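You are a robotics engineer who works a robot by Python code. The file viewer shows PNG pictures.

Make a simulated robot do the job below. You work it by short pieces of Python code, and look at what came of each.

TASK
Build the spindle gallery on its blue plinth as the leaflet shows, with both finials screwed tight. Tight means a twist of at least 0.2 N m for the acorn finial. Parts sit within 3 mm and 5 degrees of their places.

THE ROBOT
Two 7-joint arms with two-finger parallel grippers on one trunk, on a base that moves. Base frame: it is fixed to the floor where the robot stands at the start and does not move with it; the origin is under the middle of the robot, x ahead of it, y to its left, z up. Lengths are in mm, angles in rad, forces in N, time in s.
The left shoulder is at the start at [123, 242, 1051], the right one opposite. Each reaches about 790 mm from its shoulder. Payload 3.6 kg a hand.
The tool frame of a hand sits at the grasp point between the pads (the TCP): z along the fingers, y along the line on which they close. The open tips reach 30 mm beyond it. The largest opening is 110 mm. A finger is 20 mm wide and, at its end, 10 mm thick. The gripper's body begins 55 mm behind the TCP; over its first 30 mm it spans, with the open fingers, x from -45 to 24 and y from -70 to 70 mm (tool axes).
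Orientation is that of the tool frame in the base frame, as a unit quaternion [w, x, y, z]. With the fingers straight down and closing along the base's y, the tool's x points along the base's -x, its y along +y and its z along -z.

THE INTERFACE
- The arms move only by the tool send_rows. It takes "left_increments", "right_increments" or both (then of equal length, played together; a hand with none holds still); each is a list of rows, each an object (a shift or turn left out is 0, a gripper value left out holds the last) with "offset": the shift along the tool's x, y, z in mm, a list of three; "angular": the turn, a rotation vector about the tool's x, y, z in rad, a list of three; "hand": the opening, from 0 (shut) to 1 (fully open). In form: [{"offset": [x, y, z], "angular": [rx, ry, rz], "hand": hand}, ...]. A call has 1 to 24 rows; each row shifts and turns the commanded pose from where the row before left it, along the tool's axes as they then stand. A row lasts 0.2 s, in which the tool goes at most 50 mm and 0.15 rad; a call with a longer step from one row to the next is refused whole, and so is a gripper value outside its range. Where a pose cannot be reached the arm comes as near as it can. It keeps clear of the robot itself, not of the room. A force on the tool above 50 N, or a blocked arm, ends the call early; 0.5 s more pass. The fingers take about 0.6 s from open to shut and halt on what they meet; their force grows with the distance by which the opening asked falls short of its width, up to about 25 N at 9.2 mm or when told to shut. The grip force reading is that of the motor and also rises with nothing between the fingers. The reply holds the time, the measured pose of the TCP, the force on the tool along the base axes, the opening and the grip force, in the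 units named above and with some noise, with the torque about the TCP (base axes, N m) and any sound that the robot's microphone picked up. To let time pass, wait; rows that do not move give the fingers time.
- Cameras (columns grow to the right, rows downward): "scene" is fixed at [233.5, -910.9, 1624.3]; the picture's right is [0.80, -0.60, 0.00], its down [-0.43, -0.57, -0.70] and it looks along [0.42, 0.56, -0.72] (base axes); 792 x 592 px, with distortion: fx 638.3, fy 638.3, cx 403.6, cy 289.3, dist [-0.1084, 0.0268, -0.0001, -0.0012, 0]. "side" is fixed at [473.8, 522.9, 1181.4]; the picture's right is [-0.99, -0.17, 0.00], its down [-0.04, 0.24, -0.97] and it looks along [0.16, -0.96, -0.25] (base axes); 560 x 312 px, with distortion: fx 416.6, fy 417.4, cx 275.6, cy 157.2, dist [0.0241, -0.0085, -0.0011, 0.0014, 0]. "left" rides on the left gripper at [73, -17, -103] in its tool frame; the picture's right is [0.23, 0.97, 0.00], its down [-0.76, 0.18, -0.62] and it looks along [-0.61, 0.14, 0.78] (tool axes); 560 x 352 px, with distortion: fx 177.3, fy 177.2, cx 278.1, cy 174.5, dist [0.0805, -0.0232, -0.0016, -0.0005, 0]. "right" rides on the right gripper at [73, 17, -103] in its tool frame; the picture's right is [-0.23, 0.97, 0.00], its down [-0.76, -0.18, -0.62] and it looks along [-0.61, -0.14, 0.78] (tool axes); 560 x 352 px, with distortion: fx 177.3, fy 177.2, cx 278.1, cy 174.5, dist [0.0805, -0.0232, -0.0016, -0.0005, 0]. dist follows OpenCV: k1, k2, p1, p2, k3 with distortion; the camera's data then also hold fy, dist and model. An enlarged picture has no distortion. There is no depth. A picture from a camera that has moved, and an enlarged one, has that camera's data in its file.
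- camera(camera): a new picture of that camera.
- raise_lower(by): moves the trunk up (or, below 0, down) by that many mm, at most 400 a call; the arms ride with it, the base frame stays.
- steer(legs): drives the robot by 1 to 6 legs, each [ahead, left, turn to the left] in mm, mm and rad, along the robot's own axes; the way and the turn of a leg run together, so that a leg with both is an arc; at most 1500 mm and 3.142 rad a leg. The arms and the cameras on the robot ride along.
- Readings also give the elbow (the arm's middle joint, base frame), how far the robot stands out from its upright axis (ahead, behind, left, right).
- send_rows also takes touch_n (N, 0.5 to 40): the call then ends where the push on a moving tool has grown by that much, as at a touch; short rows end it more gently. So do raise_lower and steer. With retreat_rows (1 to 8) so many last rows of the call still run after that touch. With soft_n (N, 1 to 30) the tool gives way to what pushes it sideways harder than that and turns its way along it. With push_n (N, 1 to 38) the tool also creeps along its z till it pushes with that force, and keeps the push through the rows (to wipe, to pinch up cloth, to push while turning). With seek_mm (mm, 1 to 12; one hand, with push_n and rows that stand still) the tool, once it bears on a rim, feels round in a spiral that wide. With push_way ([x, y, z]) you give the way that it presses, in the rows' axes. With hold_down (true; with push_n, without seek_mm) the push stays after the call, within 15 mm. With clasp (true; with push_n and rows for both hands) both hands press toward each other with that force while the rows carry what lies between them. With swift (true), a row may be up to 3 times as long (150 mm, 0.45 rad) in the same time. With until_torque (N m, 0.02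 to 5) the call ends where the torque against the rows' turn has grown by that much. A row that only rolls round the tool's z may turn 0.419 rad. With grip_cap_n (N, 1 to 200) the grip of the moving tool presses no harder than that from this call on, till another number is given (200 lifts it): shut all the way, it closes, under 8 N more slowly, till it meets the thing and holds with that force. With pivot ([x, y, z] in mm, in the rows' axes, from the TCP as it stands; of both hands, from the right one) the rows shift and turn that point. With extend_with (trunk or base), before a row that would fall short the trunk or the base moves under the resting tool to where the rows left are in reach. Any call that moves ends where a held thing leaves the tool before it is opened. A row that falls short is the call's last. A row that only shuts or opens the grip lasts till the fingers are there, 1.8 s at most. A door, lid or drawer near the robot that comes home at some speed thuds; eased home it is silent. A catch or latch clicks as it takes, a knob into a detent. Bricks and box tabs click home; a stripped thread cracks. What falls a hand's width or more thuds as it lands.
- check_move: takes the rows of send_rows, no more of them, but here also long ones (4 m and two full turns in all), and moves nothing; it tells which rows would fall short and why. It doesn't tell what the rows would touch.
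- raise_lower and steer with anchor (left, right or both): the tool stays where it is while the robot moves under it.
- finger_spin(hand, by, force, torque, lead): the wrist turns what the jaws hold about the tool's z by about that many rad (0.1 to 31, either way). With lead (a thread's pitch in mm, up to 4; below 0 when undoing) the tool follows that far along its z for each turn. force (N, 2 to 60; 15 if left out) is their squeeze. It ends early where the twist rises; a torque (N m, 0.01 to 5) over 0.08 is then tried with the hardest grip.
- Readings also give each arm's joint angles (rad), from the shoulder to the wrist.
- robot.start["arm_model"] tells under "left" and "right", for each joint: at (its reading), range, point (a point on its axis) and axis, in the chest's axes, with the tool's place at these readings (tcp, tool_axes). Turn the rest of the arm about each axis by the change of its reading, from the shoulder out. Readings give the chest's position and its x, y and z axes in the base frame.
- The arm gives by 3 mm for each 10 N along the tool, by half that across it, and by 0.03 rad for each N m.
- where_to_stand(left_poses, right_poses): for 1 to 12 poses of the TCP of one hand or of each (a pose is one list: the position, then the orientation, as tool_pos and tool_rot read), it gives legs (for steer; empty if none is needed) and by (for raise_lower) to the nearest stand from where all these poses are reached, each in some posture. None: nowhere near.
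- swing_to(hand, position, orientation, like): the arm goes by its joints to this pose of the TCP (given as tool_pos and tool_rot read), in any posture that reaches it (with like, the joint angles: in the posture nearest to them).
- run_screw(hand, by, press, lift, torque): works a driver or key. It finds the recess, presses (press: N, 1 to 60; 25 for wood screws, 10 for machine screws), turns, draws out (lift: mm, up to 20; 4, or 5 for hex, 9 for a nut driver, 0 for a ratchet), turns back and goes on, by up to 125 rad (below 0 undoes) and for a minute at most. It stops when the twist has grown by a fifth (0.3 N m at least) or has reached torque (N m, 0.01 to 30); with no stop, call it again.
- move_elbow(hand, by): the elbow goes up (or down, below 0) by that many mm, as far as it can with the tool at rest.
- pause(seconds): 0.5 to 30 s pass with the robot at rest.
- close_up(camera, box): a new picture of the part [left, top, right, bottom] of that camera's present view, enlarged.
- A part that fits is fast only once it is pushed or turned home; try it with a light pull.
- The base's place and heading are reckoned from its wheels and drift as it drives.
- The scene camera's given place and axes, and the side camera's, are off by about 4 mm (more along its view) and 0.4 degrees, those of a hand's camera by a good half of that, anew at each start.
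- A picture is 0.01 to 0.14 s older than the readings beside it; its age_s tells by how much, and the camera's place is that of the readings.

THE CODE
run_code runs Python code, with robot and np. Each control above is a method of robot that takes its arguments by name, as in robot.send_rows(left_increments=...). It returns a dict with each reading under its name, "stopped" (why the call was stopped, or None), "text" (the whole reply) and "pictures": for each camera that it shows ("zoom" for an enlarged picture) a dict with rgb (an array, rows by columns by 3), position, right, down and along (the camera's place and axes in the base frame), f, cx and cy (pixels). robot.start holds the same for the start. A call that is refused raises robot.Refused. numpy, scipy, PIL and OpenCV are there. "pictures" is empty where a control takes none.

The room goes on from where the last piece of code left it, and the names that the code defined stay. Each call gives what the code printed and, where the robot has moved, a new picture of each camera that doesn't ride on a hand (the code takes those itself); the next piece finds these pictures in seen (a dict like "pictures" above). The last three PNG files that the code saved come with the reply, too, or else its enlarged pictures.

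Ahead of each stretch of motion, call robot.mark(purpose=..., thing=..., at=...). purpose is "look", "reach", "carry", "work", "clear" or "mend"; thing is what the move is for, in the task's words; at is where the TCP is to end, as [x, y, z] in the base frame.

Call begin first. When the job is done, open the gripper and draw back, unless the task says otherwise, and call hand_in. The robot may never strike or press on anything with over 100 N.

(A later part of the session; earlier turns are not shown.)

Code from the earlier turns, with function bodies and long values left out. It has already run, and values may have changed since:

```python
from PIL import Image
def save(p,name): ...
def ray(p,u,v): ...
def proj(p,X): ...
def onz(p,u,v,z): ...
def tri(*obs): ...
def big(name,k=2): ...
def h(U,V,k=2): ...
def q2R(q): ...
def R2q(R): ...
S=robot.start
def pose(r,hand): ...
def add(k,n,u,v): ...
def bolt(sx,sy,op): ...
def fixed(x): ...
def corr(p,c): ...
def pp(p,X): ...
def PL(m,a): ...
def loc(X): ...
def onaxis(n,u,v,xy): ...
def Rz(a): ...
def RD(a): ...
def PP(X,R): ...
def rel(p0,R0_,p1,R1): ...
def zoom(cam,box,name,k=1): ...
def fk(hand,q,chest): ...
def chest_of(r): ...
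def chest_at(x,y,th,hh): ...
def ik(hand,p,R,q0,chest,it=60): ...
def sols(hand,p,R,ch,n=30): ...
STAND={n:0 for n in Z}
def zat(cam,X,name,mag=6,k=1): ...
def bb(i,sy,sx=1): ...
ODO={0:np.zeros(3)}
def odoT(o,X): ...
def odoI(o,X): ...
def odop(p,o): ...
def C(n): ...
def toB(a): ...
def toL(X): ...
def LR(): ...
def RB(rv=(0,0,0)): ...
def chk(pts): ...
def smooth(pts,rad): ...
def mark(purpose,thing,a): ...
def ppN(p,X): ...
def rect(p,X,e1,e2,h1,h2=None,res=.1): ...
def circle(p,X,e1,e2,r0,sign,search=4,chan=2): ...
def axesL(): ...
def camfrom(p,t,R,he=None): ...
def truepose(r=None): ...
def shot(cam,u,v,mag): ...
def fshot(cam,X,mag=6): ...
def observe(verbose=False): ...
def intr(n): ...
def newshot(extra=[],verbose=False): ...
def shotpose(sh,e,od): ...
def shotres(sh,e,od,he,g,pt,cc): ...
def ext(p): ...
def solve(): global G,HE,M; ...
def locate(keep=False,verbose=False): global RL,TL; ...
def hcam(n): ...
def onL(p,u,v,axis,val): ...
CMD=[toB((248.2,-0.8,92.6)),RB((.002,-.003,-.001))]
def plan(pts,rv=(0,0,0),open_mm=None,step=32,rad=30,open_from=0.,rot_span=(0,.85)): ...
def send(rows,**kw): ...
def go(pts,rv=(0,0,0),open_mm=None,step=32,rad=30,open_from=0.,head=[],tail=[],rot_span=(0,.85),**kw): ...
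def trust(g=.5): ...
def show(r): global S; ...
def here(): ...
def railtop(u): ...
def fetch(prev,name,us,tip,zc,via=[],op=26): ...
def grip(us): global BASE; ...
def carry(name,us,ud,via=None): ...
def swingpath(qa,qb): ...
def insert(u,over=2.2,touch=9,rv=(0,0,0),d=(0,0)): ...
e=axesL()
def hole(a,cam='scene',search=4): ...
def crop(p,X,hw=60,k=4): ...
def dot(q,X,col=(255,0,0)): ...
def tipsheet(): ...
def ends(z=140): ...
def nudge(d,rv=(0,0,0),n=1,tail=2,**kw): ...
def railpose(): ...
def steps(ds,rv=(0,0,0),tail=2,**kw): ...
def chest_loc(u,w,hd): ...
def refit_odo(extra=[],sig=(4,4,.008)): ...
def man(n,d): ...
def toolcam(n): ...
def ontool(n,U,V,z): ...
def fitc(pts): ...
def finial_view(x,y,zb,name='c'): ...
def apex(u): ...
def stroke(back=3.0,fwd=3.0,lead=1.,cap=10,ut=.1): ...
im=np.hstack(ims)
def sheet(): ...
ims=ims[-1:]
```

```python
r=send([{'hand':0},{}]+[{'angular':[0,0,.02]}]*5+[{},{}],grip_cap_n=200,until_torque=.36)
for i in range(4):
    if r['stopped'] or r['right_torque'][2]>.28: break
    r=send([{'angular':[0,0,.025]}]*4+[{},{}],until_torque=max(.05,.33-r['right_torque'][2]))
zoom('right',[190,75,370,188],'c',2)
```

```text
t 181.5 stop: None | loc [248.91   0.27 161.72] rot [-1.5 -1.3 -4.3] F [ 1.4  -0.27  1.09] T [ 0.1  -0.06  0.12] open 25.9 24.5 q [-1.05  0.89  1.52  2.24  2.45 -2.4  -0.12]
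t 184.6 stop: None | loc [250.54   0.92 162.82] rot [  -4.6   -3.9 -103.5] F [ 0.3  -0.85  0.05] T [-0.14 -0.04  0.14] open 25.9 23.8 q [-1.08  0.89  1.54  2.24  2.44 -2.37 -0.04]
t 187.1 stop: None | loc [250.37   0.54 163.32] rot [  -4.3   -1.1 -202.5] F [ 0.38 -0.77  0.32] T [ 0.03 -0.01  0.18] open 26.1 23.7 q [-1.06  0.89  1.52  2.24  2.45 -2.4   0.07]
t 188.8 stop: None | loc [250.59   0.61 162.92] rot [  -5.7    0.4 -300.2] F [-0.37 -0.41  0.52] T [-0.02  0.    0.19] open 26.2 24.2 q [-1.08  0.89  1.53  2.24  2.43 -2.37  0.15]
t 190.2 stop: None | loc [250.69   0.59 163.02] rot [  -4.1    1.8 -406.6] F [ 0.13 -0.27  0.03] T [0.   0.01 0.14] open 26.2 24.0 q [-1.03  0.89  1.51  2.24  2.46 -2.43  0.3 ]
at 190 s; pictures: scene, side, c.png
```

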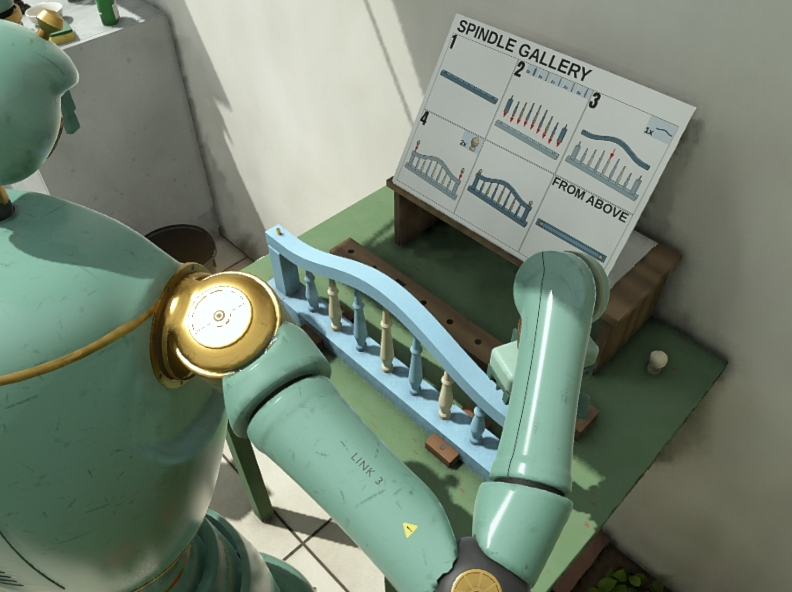

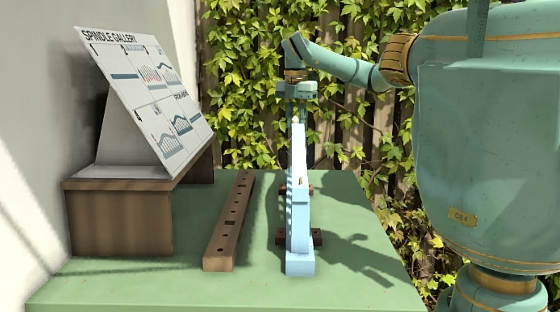

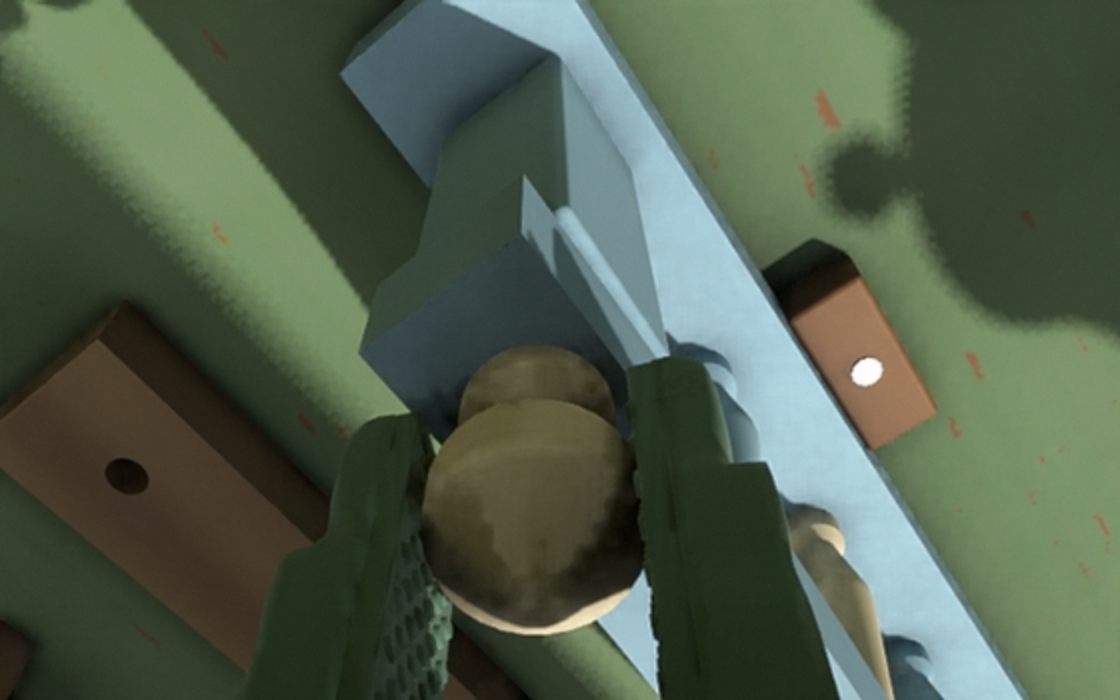

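```python
send([{'hand':36/110}]+[{'angular':[0,0,-.4]}]*6)
r=robot.finger_spin(hand='right',by=2.0,force=25,torque=.3,lead=1); show(r); CMD[:]=pose(S,'right'); print([l for l in r['text'].split('\n') if not l.startswith(('left','right_','chest'))])
ims=ims[-1:]+[apex(250)]; sheet(); zoom('right',[190,75,370,188],'c',2)
```

```text
t 192.3 stop: None | loc [248.88   0.68 164.12] rot [  -4.9    2.1 1991.9] F [ 0.1  -0.02  1.2 ] T [ 0.03  0.02 -0.01] open 36.1 0.1 q [-0.92  0.89  1.47  2.23  2.57 -2.6  -1.97]
t 198.5 stop: None | loc [253.83  -1.93 163.12] rot [ -8.5   0.7 -12.8] F [-0.34 -0.27 -0.27] T [-0.01  0.01 -0.06] open 41.0 0.0 q [-1.18  0.89  1.58  2.23  2.4  -2.27 -0.21]
{'fingers rolled': 2.007, 'strokes': 2}
['time_s: 198.5', 'trunk travel left (down, up): [-273.0, 490.0]', 'robot x, y, heading: [127.3, -356.2, 0.702]', 'stands out: [415.0, 308.0, 517.0, 615.0]', 'fingers rolled: 2.007', 'strokes: 2']
at 199 s; pictures: scene, side, b.png, c.png
```

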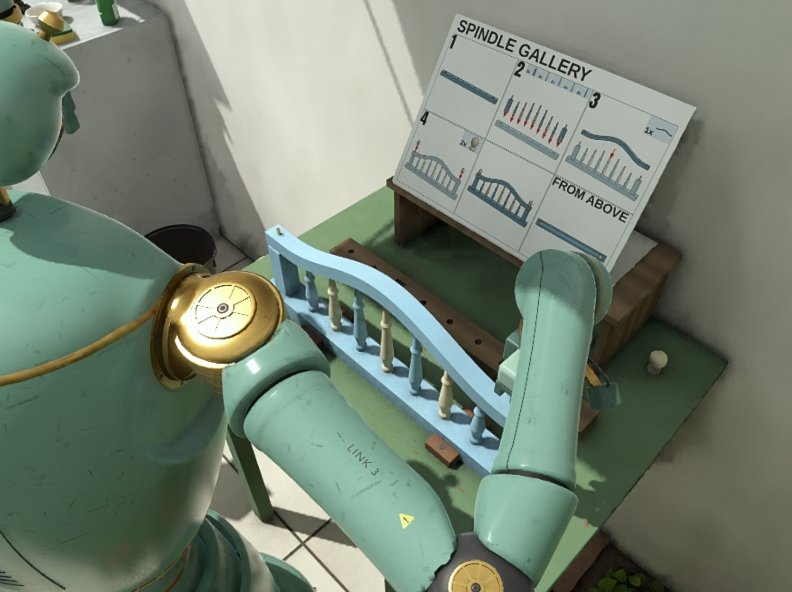

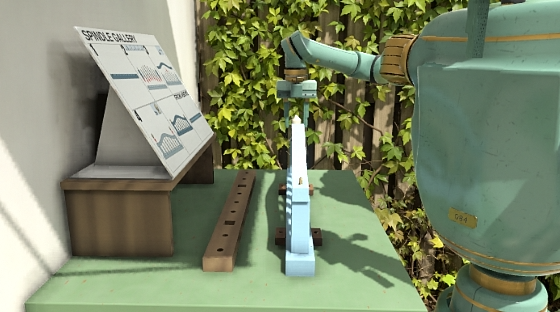

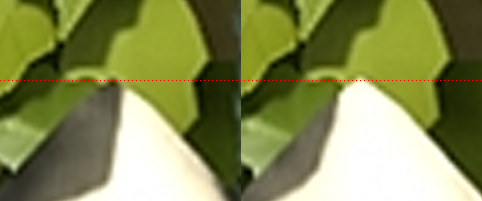

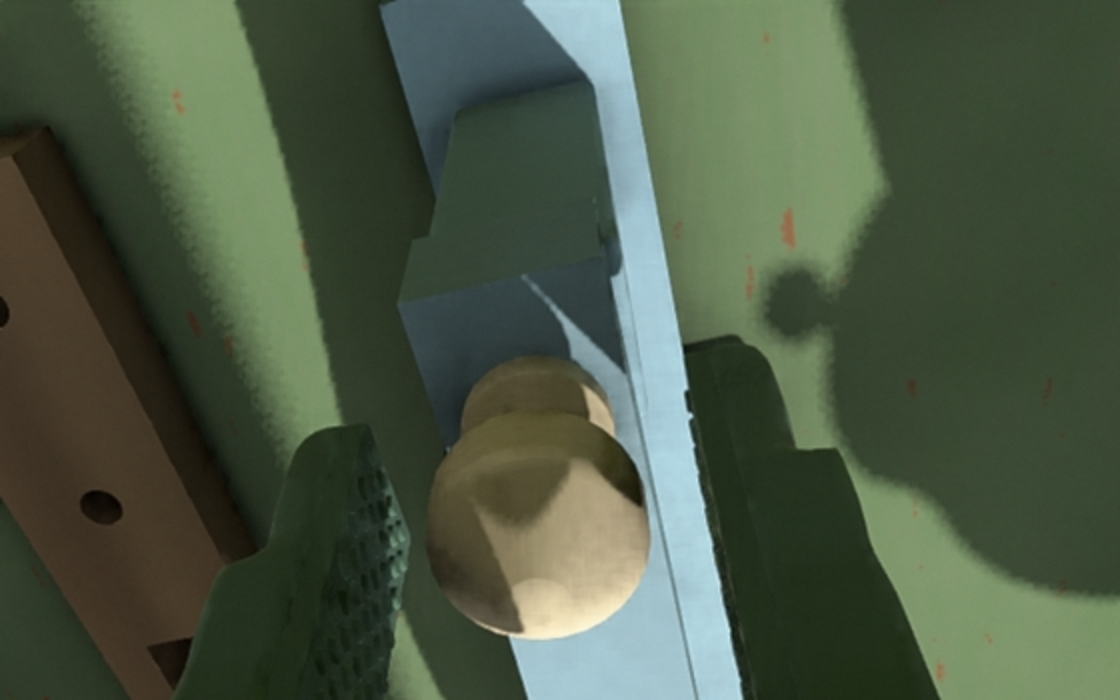

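```python
locate()
hc=hcam('c'); print('rail corners',onL(hc,*h(399,304),2,124),onL(hc,*h(601,258),2,124),'post',onL(hc,*h(457,112),2,0),onL(hc,*h(592,82),2,0),'plinth',onL(hc,*h(381,6),2,0))
a=RL.T@(np.array([249.7,-.2,124])-TL); print(a); finial_view(*a)
zat('side',PL(M,(-250,0,125)),'b',6,2); zat('scene',PL(M,(0,0,90)),'a',2.6)
```

```text
seen at [253.91  -0.51 164.13] rot [ -8.    0.9 -13.2] ['si', 'si', 'si', 'si'] maxres 2.4
rail corners [274.45  13.49 124.  ] [274.09 -14.24 124.  ] post [267.12  14.52   0.  ] [265.97 -16.36   0.  ] plinth [291.43  24.16   0.  ]
[-4.18 -0.57 40.13]
at 199 s; pictures: c.png, b.png, a.png
```

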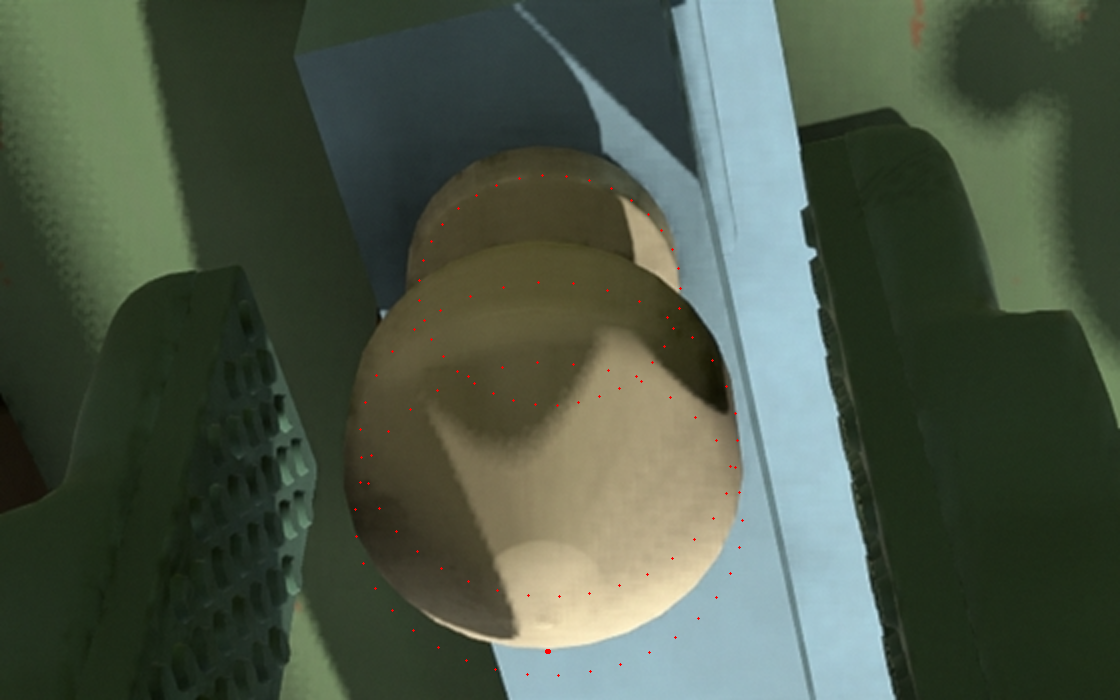

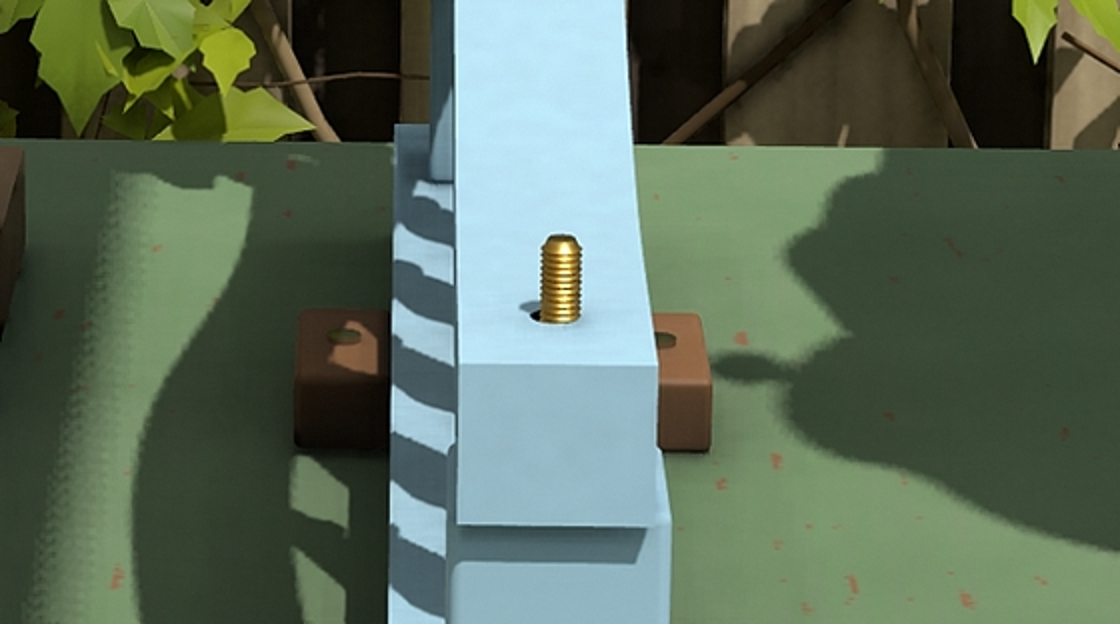

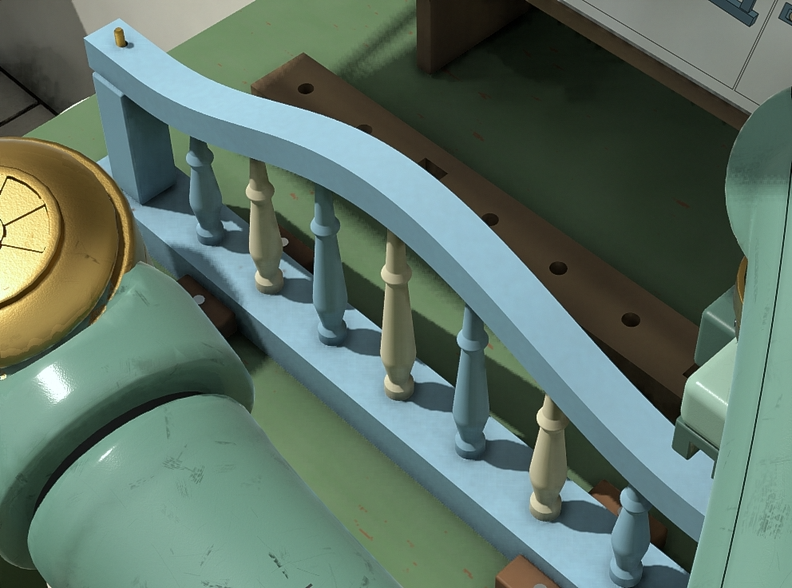

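```python
def marks(items,name='tips.png',hw=22,k=3):
    ims=[]
    for cam,a in items:
        X=PL(M,a); q=crop(fshot(cam,X),X,hw,k); dot(q,X); ims.append(q['rgb'])
    n=9
    while len(ims)>n and len(ims)%n: ims.append(ims[0]*0)
    Image.fromarray(np.vstack([np.hstack(ims[i:i+n]) for i in range(0,len(ims),n)])).save(name)
marks([('scene',(-272,14,124)),('scene',(-272,-14,124)),('scene',(-250,0,136)),('side',(-272,14,124)),('side',(-272,-14,124)),('side',(-250,0,136)),('side',(-290,25,0)),('side',(-290,-25,0)),('side',(250,0,170))])
CMD[:]=pose(S,'right')
R1=RB((0,0,0)); first=rel(CMD[0],CMD[1],CMD[0]+LR()@[-1.9,.3,0],R1)
send([first]+[{'angular':[0,0,-.4]}]*4)
finial_view(0,0,40.1)
```

```text
t 200.0 stop: None | loc [249.69   0.04 163.02] rot [   1.    -8.  1609.9] F [ 0.48 -0.18  0.  ] T [0.04 0.02 0.  ] open 41.0 0.1 q [-0.93  0.88  1.48  2.25  2.55 -2.58 -1.61]
at 200 s; pictures: scene, side, tips.png, c.png
```

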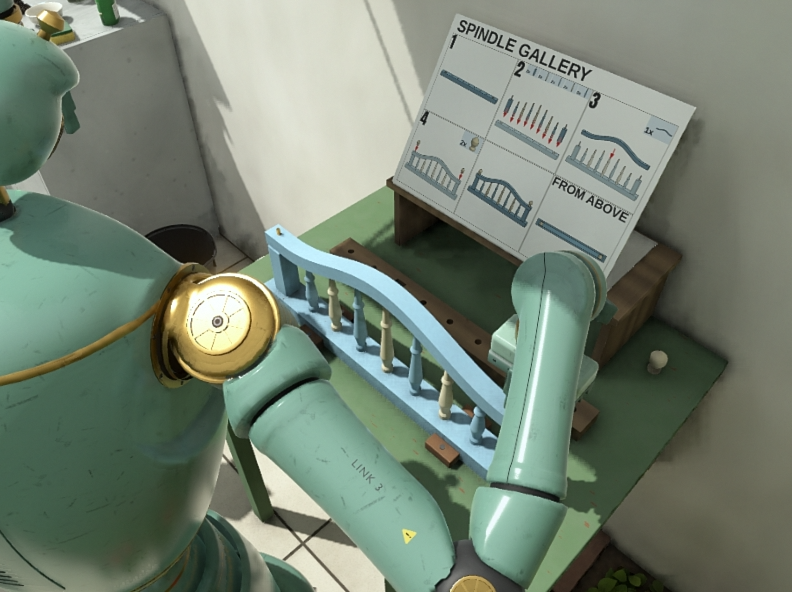

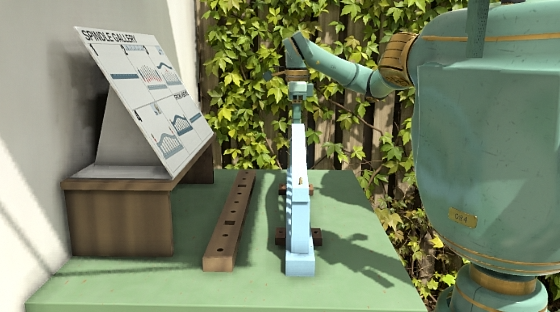

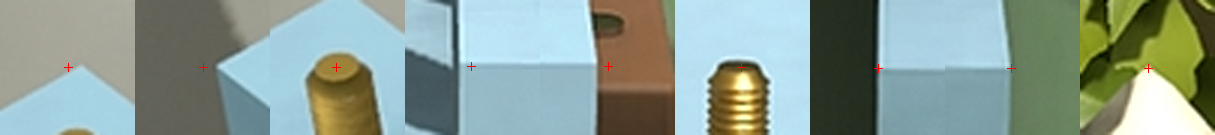

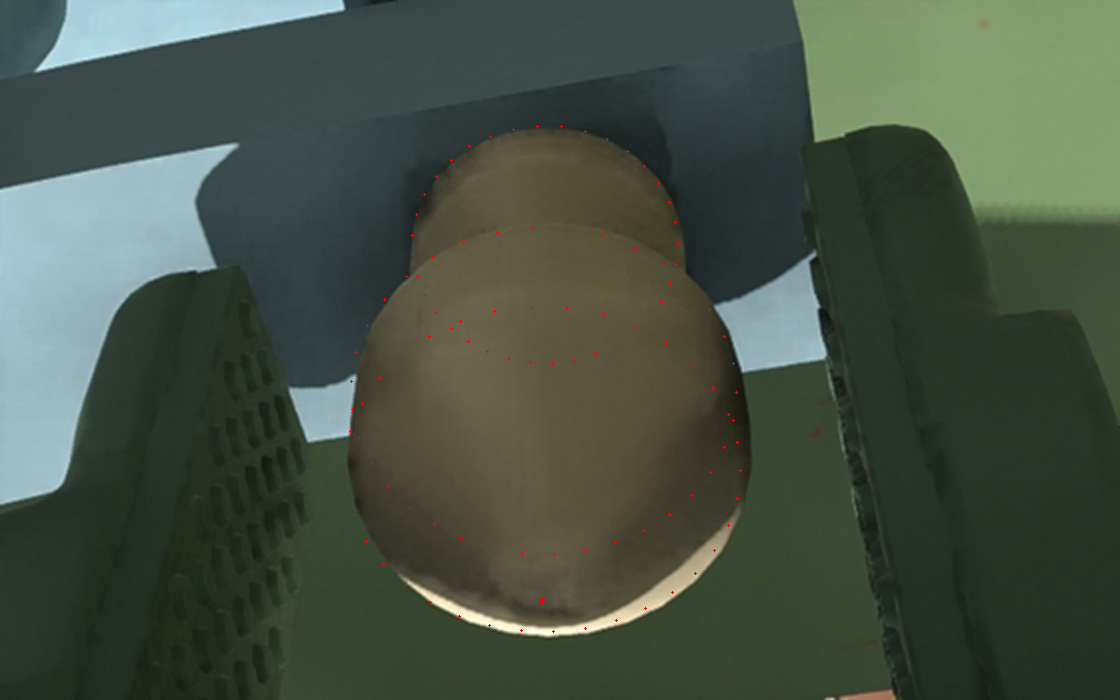

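```python
send([{'hand':0},{}],grip_cap_n=200)
r=send([{'angular':[0,0,.05]}]*14,until_torque=.25)
finial_view(0,0,40.1)
```

```text
t 200.7 stop: None | loc [249.9    0.11 162.92] rot [   1.2   -4.8 1601.8] F [ 0.64 -0.12  0.63] T [ 0.02 -0.    0.06] open 26.0 25.3 q [-0.93  0.88  1.48  2.24  2.54 -2.58 -1.6 ]
t 203.5 stop: stopped in row 9 (right hand): the torque grew by the amount asked; the commanded pose is now the measured one | loc [249.16  -0.08 162.82] rot [   2.5   -6.2 1199.1] F [ 1.22 -0.6   1.5 ] T [-0.01 -0.04 -0.09] open 26.0 25.7 q [-1.02  0.88  1.51  2.24  2.46 -2.44 -1.31]
{'stopped in row 9 (right hand)': 'the torque grew by the amount asked; the commanded pose is now the measured one'}
at 204 s; pictures: scene, side, c.png
```

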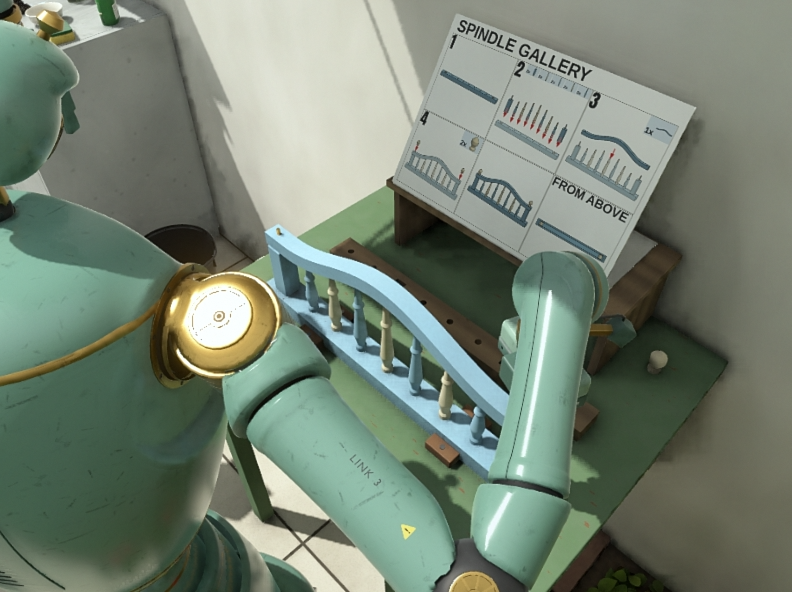

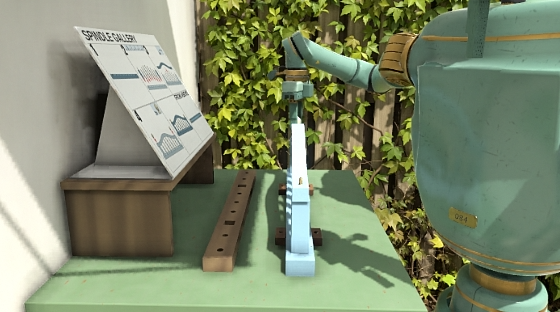

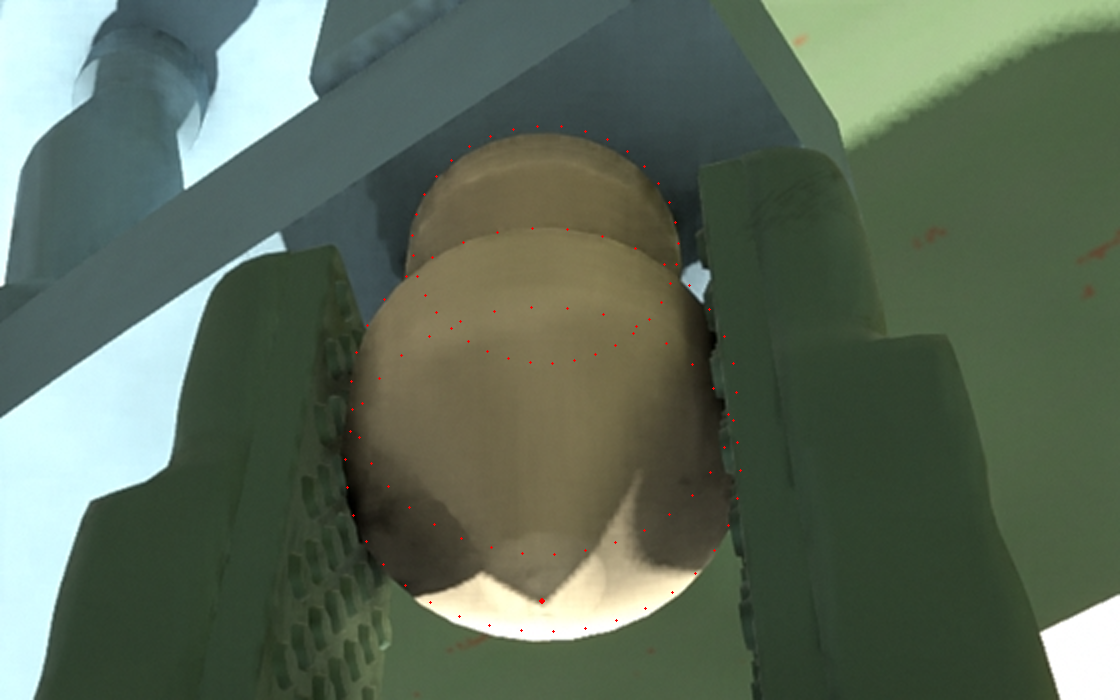

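```python
for i in range(4):
    r=send([{'angular':[0,0,.06]}]*2)
    if r['stopped'] or r['right_torque'][2]>.29: break
```

```text
t 204.3 stop: None | loc [249.1   -0.47 162.82] rot [   2.7   -3.2 1090.2] F [ 2.4  -0.18  0.8 ] T [-0.02  0.01  0.23] open 26.6 24.9 q [-1.05  0.88  1.53  2.24  2.44 -2.4  -1.22]
t 205.0 stop: None | loc [249.42   0.29 162.92] rot [  2.7  -3.2 970.1] F [0.64 0.2  1.2 ] T [0.   0.02 0.17] open 26.0 25.4 q [-1.08  0.89  1.54  2.24  2.43 -2.37 -1.13]
t 205.8 stop: None | loc [249.08   0.04 163.02] rot [ -0.2  -2.9 854.2] F [ 0.5  -0.69 -0.6 ] T [0.02 0.01 0.25] open 25.9 25.0 q [-1.05  0.89  1.53  2.24  2.45 -2.41 -0.98]
t 206.5 stop: None | loc [248.93  -0.24 163.12] rot [  2.7  -3.1 736.5] F [ 2.22 -0.66  1.6 ] T [ 0.01 -0.02  0.27] open 26.0 25.2 q [-1.08  0.89  1.54  2.24  2.43 -2.37 -0.89]
at 207 s; pictures: scene, side
```

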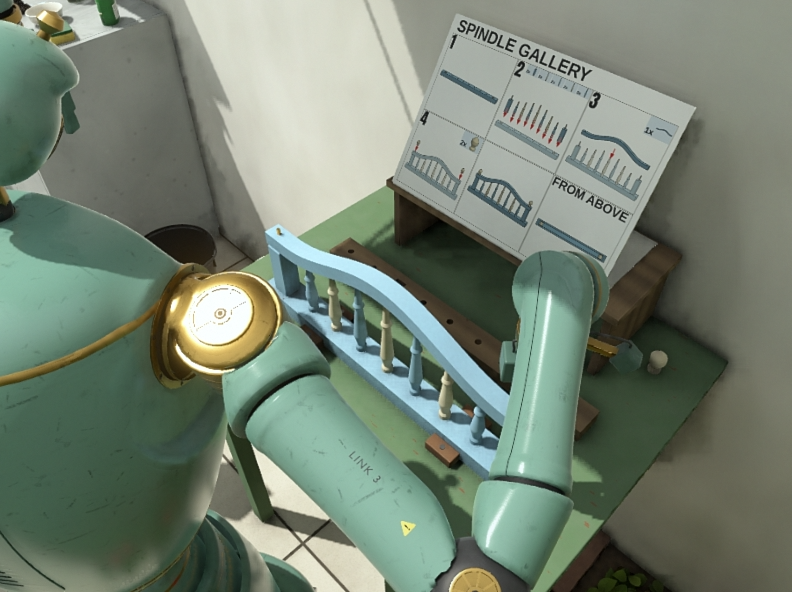

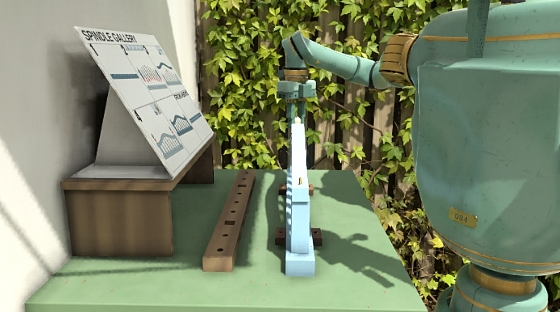

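```python
CMD[:]=pose(S,'right'); p=here()
rows=plan([(p[0],p[1],218),(305,190,205)],step=36,rad=20,open_mm=48,open_from=.3,rot_span=(.2,.95))
c=robot.check_move(right_increments=rows)['text']; print(c)
if 'every' in c:
    mark('clear','acorn finial',(p[0],p[1],218)); send([{'hand':42/110}])
    mark('reach','second acorn finial',(294,322.4,11)); send(rows)
    hd=.5457; dt=.27; d=np.array([13,41.]); hm=hd+dt/2; ahead=d@[-np.sin(hm),np.cos(hm)]; left=d@[-np.cos(hm),-np.sin(hm)]
    r=show(robot.steer(legs=[[float(ahead),float(left),dt]],anchor='right')); bx=r['robot x, y, heading']; print(bx,toL([bx[0],bx[1],0]),'elbow',toL(S['right_elbow']))
    stand=3; ODO[3]=ODO[2].copy(); CMD[:]=pose(S,'right')
    zoom('right',[130,0,450,200],'r10',2); STAND['r10']=3; ob=observe(True)
    zat('scene',PL(M,(250,0,120)),'a',5)
```

```text
every row is in reach
t 207.1 stop: None | loc [248.7    0.2  162.72] rot [  2.7  -3.1 728.3] F [ 0.52 -0.3   0.66] T [0.01 0.02 0.02] open 42.3 0.1 q [-1.08  0.89  1.54  2.24  2.43 -2.37 -0.88]
t 209.5 stop: None | loc [307.16 189.48 206.32] rot [  3.    2.6 -11.5] F [-1.02  0.57 -0.3 ] T [ 0.03 -0.    0.  ] open 48.3 0.0 q [-0.86  1.45  1.36  1.34  2.32 -2.37 -0.5 ]
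t 214.2 stop: stopped in leg 1: the robot was blocked (the scanner: something stands in the base's way); the commanded pose is now the measured one | loc [301.73 192.27 204.22] rot [ 7.2  0.9 -1.5] F [ 0.32  0.76 -0.1 ] T [0.   0.01 0.03] open 48.3 0.1 q [-1.02  1.02  1.7   1.54  2.46 -2.67 -0.32]
{'stops so far': 1, 'stopped in leg 1': "the robot was blocked (the scanner: something stands in the base's way); the commanded pose is now the measured one"}
[162.0, -361.9, 0.928] [ -99.08 -407.17 -830.08] elbow [307.45 -75.03 279.52]
h5 [2.74 0.82] 5.1 0.45 0.28 False
h6 [3.4  2.25] 5.15 0.36 0.34 False
h7 [3.08 2.72] 5.18 0.39 0.28 False
nailRf [-4.37  1.84] 4.02 0.08 0.47 True
nailRn [-3.84  1.  ] 3.89 0.53 0.18 False
side 0 1 [ 2.46 -0.96] 2.17 0.55 0.16 False
side 0 -1 [ 0.43 -3.1 ] 2.41 0.39 0.12 False
side 1 1 [ 3.36 -1.33] 2.3 0.06 0.22 False
side 1 -1 [ 2.69 -0.94] 2.22 0.61 0.14 False
scene 0 1 [-1.3  -1.58] 2.29 0.41 0.03 False
scene 0 -1 [-0.88  2.92] 2.57 0.38 0.1 False
scene 1 1 [-0.83 -0.31] 2.42 0.45 0.03 False
scene 1 -1 [0.96 0.15] 2.27 0.49 0.3 False
at 214 s; pictures: scene, side, r10.png, a.png
```

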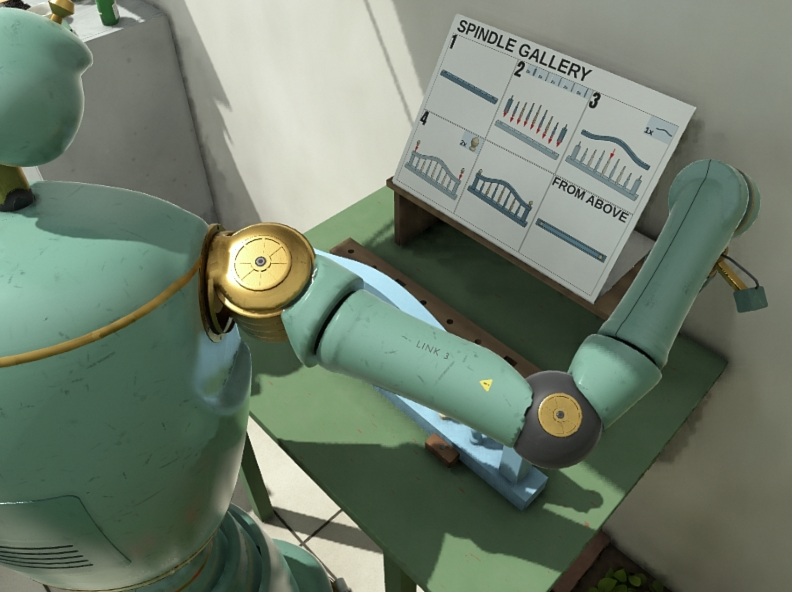

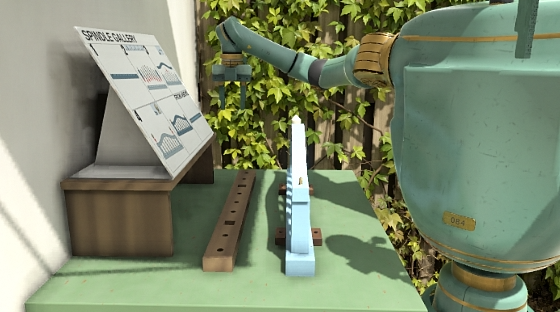

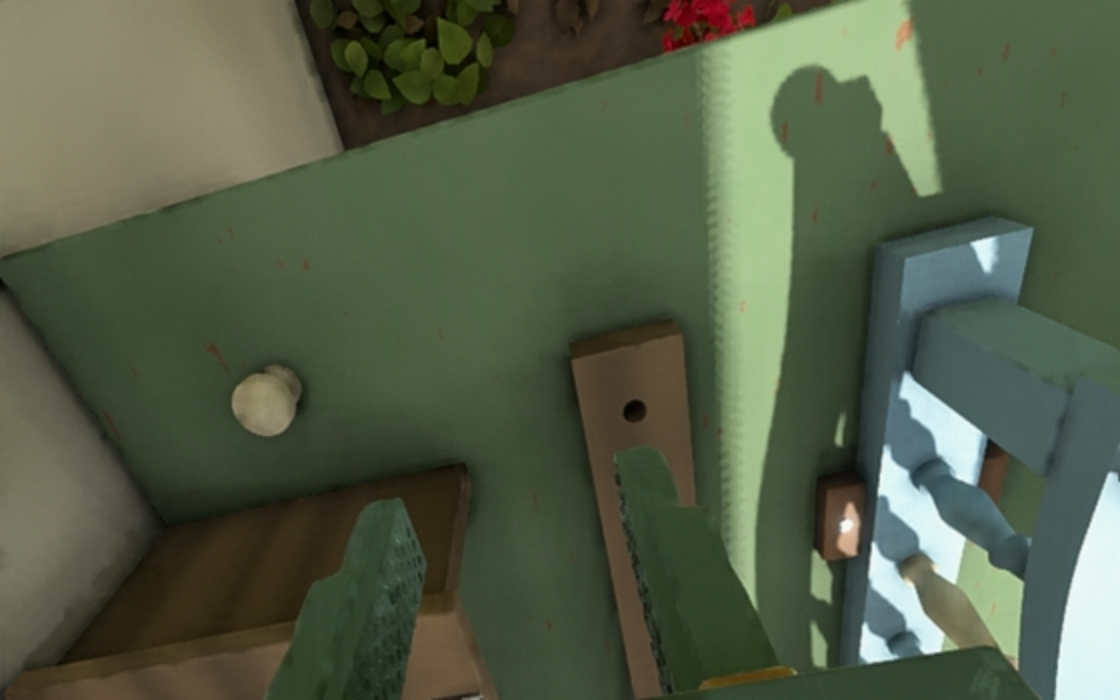

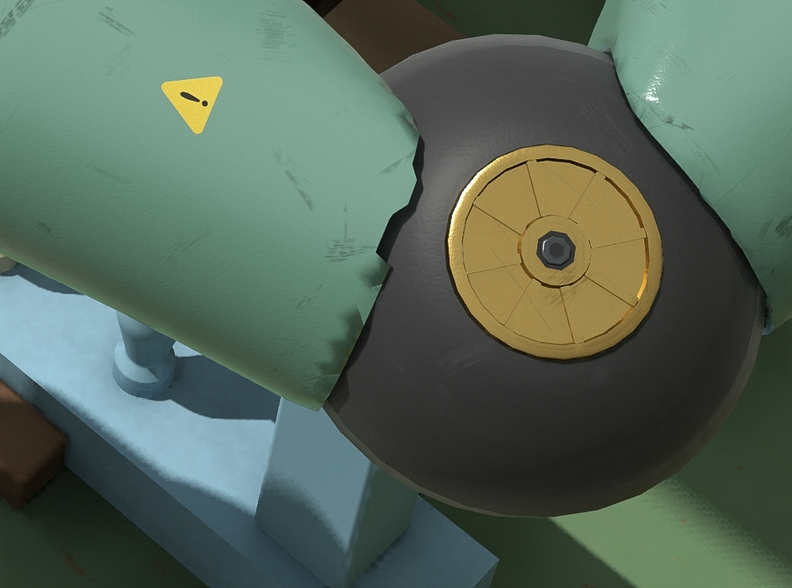

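```python
raw=(list(S['right_tool_pos']),list(S['right_tool_rot']))
ex=man('r10',{'k248':(635,410.5),'pl_R_near':(1032,229),'pl_R_far':(905,259)})
refit_odo(ex); S['right_tool_pos'],S['right_tool_rot']=raw; refit_odo(ex)
hc=hcam('r10'); print('f2',onL(hc,*h(264,404.5),2,-2.5),'board',onL(hc,*h(450,613),2,122.5),onL(hc,*h(449,593),2,107),onL(hc,*h(100,680),2,122.5))
print('shoulder',toL(fk('right',S['right_joint angles'],chest_of(S))[2][1]))
chk([(306,322,150),(306,322,55),(294,322.4,10),(294,322,26),(308,300,60),(290,170,220),(0,100,240),(-250,0,215),(-250,0,163)])
```

```text
odo [ -0.15 -14.67 -20.25] -> [  0.42 -19.57 -29.09] res 1.5
[308.29 189.54 205.06] [  6.04   0.85 -10.7 ]
odo [  0.42 -19.57 -29.09] -> [  0.43 -19.64 -30.22] res 1.5
[308.44 189.22 205.15] [  7.12   0.87 -11.56]
f2 [295.04 322.22  -2.5 ] board [242.06 231.3  122.5 ] [240.04 233.8  107.  ] [241.37 380.28 122.5 ]
shoulder [  20.39 -179.44  326.72]
every row is in reach
at 214 s; pictures: scene, side, 800_zoom.png, 801_zoom.png, 802_zoom.png
```

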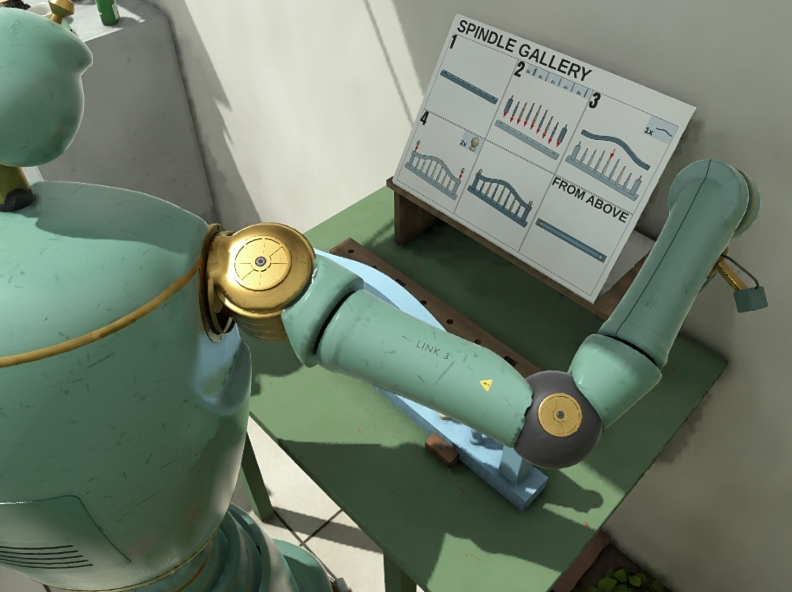

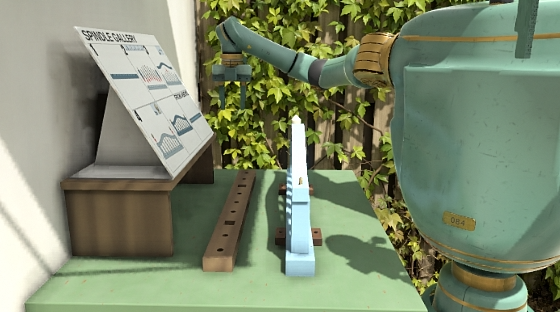

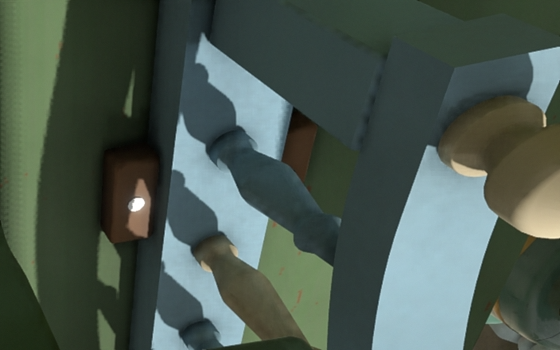

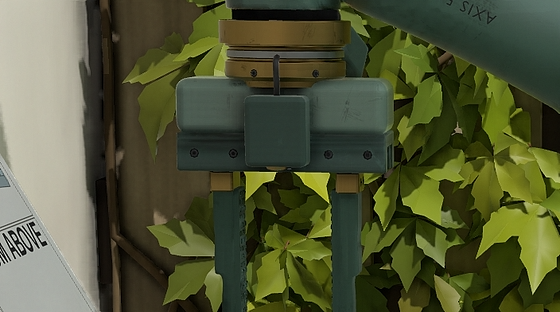

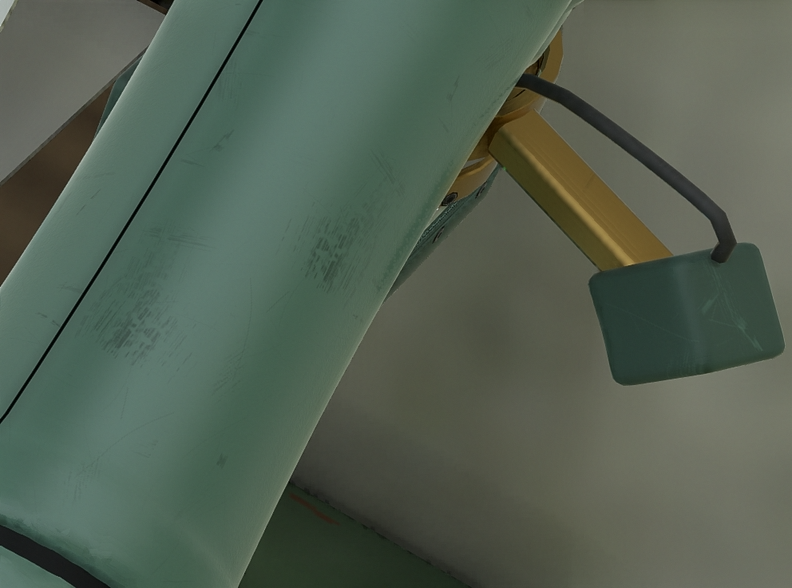

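```python
rows=plan([(308,322.3,165),(306,322.3,56)],step=32,rad=45)
c=robot.check_move(right_increments=rows)['text']; print(c)
if 'every' in c:
    send(rows+[{}]); print('elbow',toL(S['right_elbow'])); locate()
    zoom('right',[130,20,430,210],'c',2)
```

```text
every row is in reach
t 216.6 stop: None | loc [306.55 322.8   56.42] rot [ 1.1 -4.3 -4.3] F [ 0.89 -0.15 -0.1 ] T [-0.01  0.01 -0.03] open 48.3 0.1 q [-0.66  1.51  0.53  0.71  2.25 -1.6  -1.24]
{'stops so far': 1}
elbow [233.25  48.37 306.12]
seen at [306.55 322.8   56.42] rot [ 1.1 -4.3 -4.3] [] maxres 0.0
at 217 s; pictures: scene, side, c.png
```

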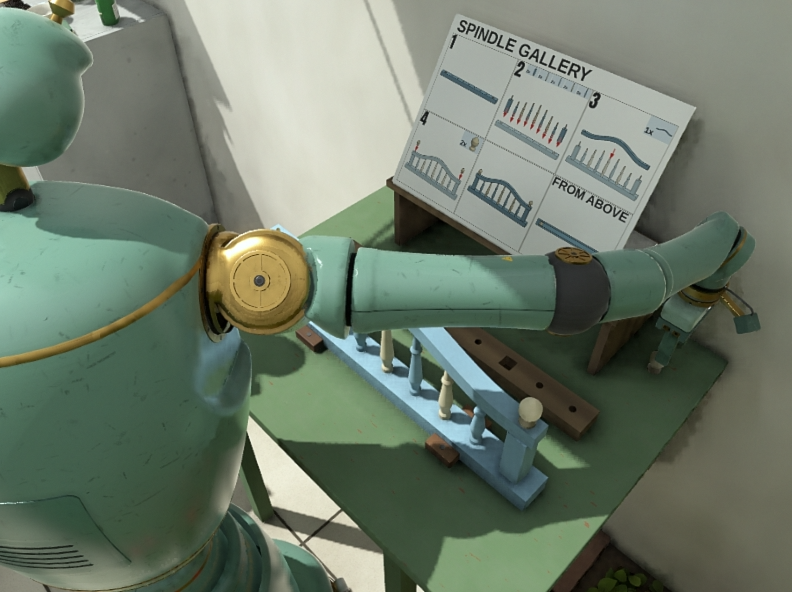

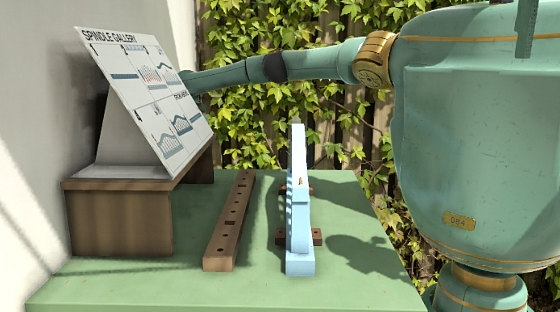

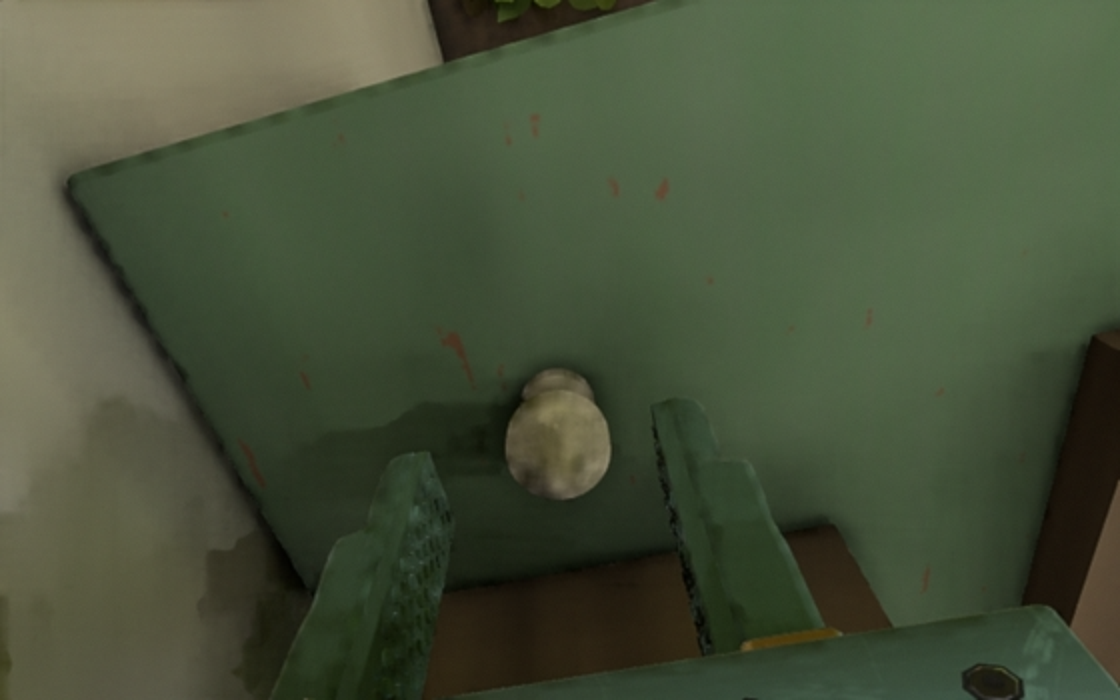

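```python
hc=hcam('c'); f=onL(hc,*h(558,445.5),2,-2.5); print(f); trust(1.)
g=np.array([f[0]-.5,f[1]+.5,11.5])
go([(g[0],g[1],41),g],step=18,rad=10,tail=[{}]); print('elbow',toL(S['right_elbow'])); locate()
finial_view(0,0,TL[2]+30); zat('scene',PL(M,(250,0,120)),'a',6)
```

```text
[295.59 322.72  -2.5 ]
  seen-cmd [0.55 0.5  0.42] [ 1.1 -4.3 -4.3]
t 217.8 stop: None | loc [295.4  323.46  10.62] rot [-2.6  3.1  1.3] F [-0.15 -0.28 -0.9 ] T [ 0.01 -0.    0.  ] open 48.3 0.2 q [-1.08  1.7   0.3   0.65  2.8  -1.28 -1.49]
{'stops so far': 1}
elbow [203.45  73.08 316.72]
seen at [295.4  323.46  10.62] rot [-2.6  3.1  1.3] [] maxres 0.0
at 218 s; pictures: scene, side, c.png, a.png
```

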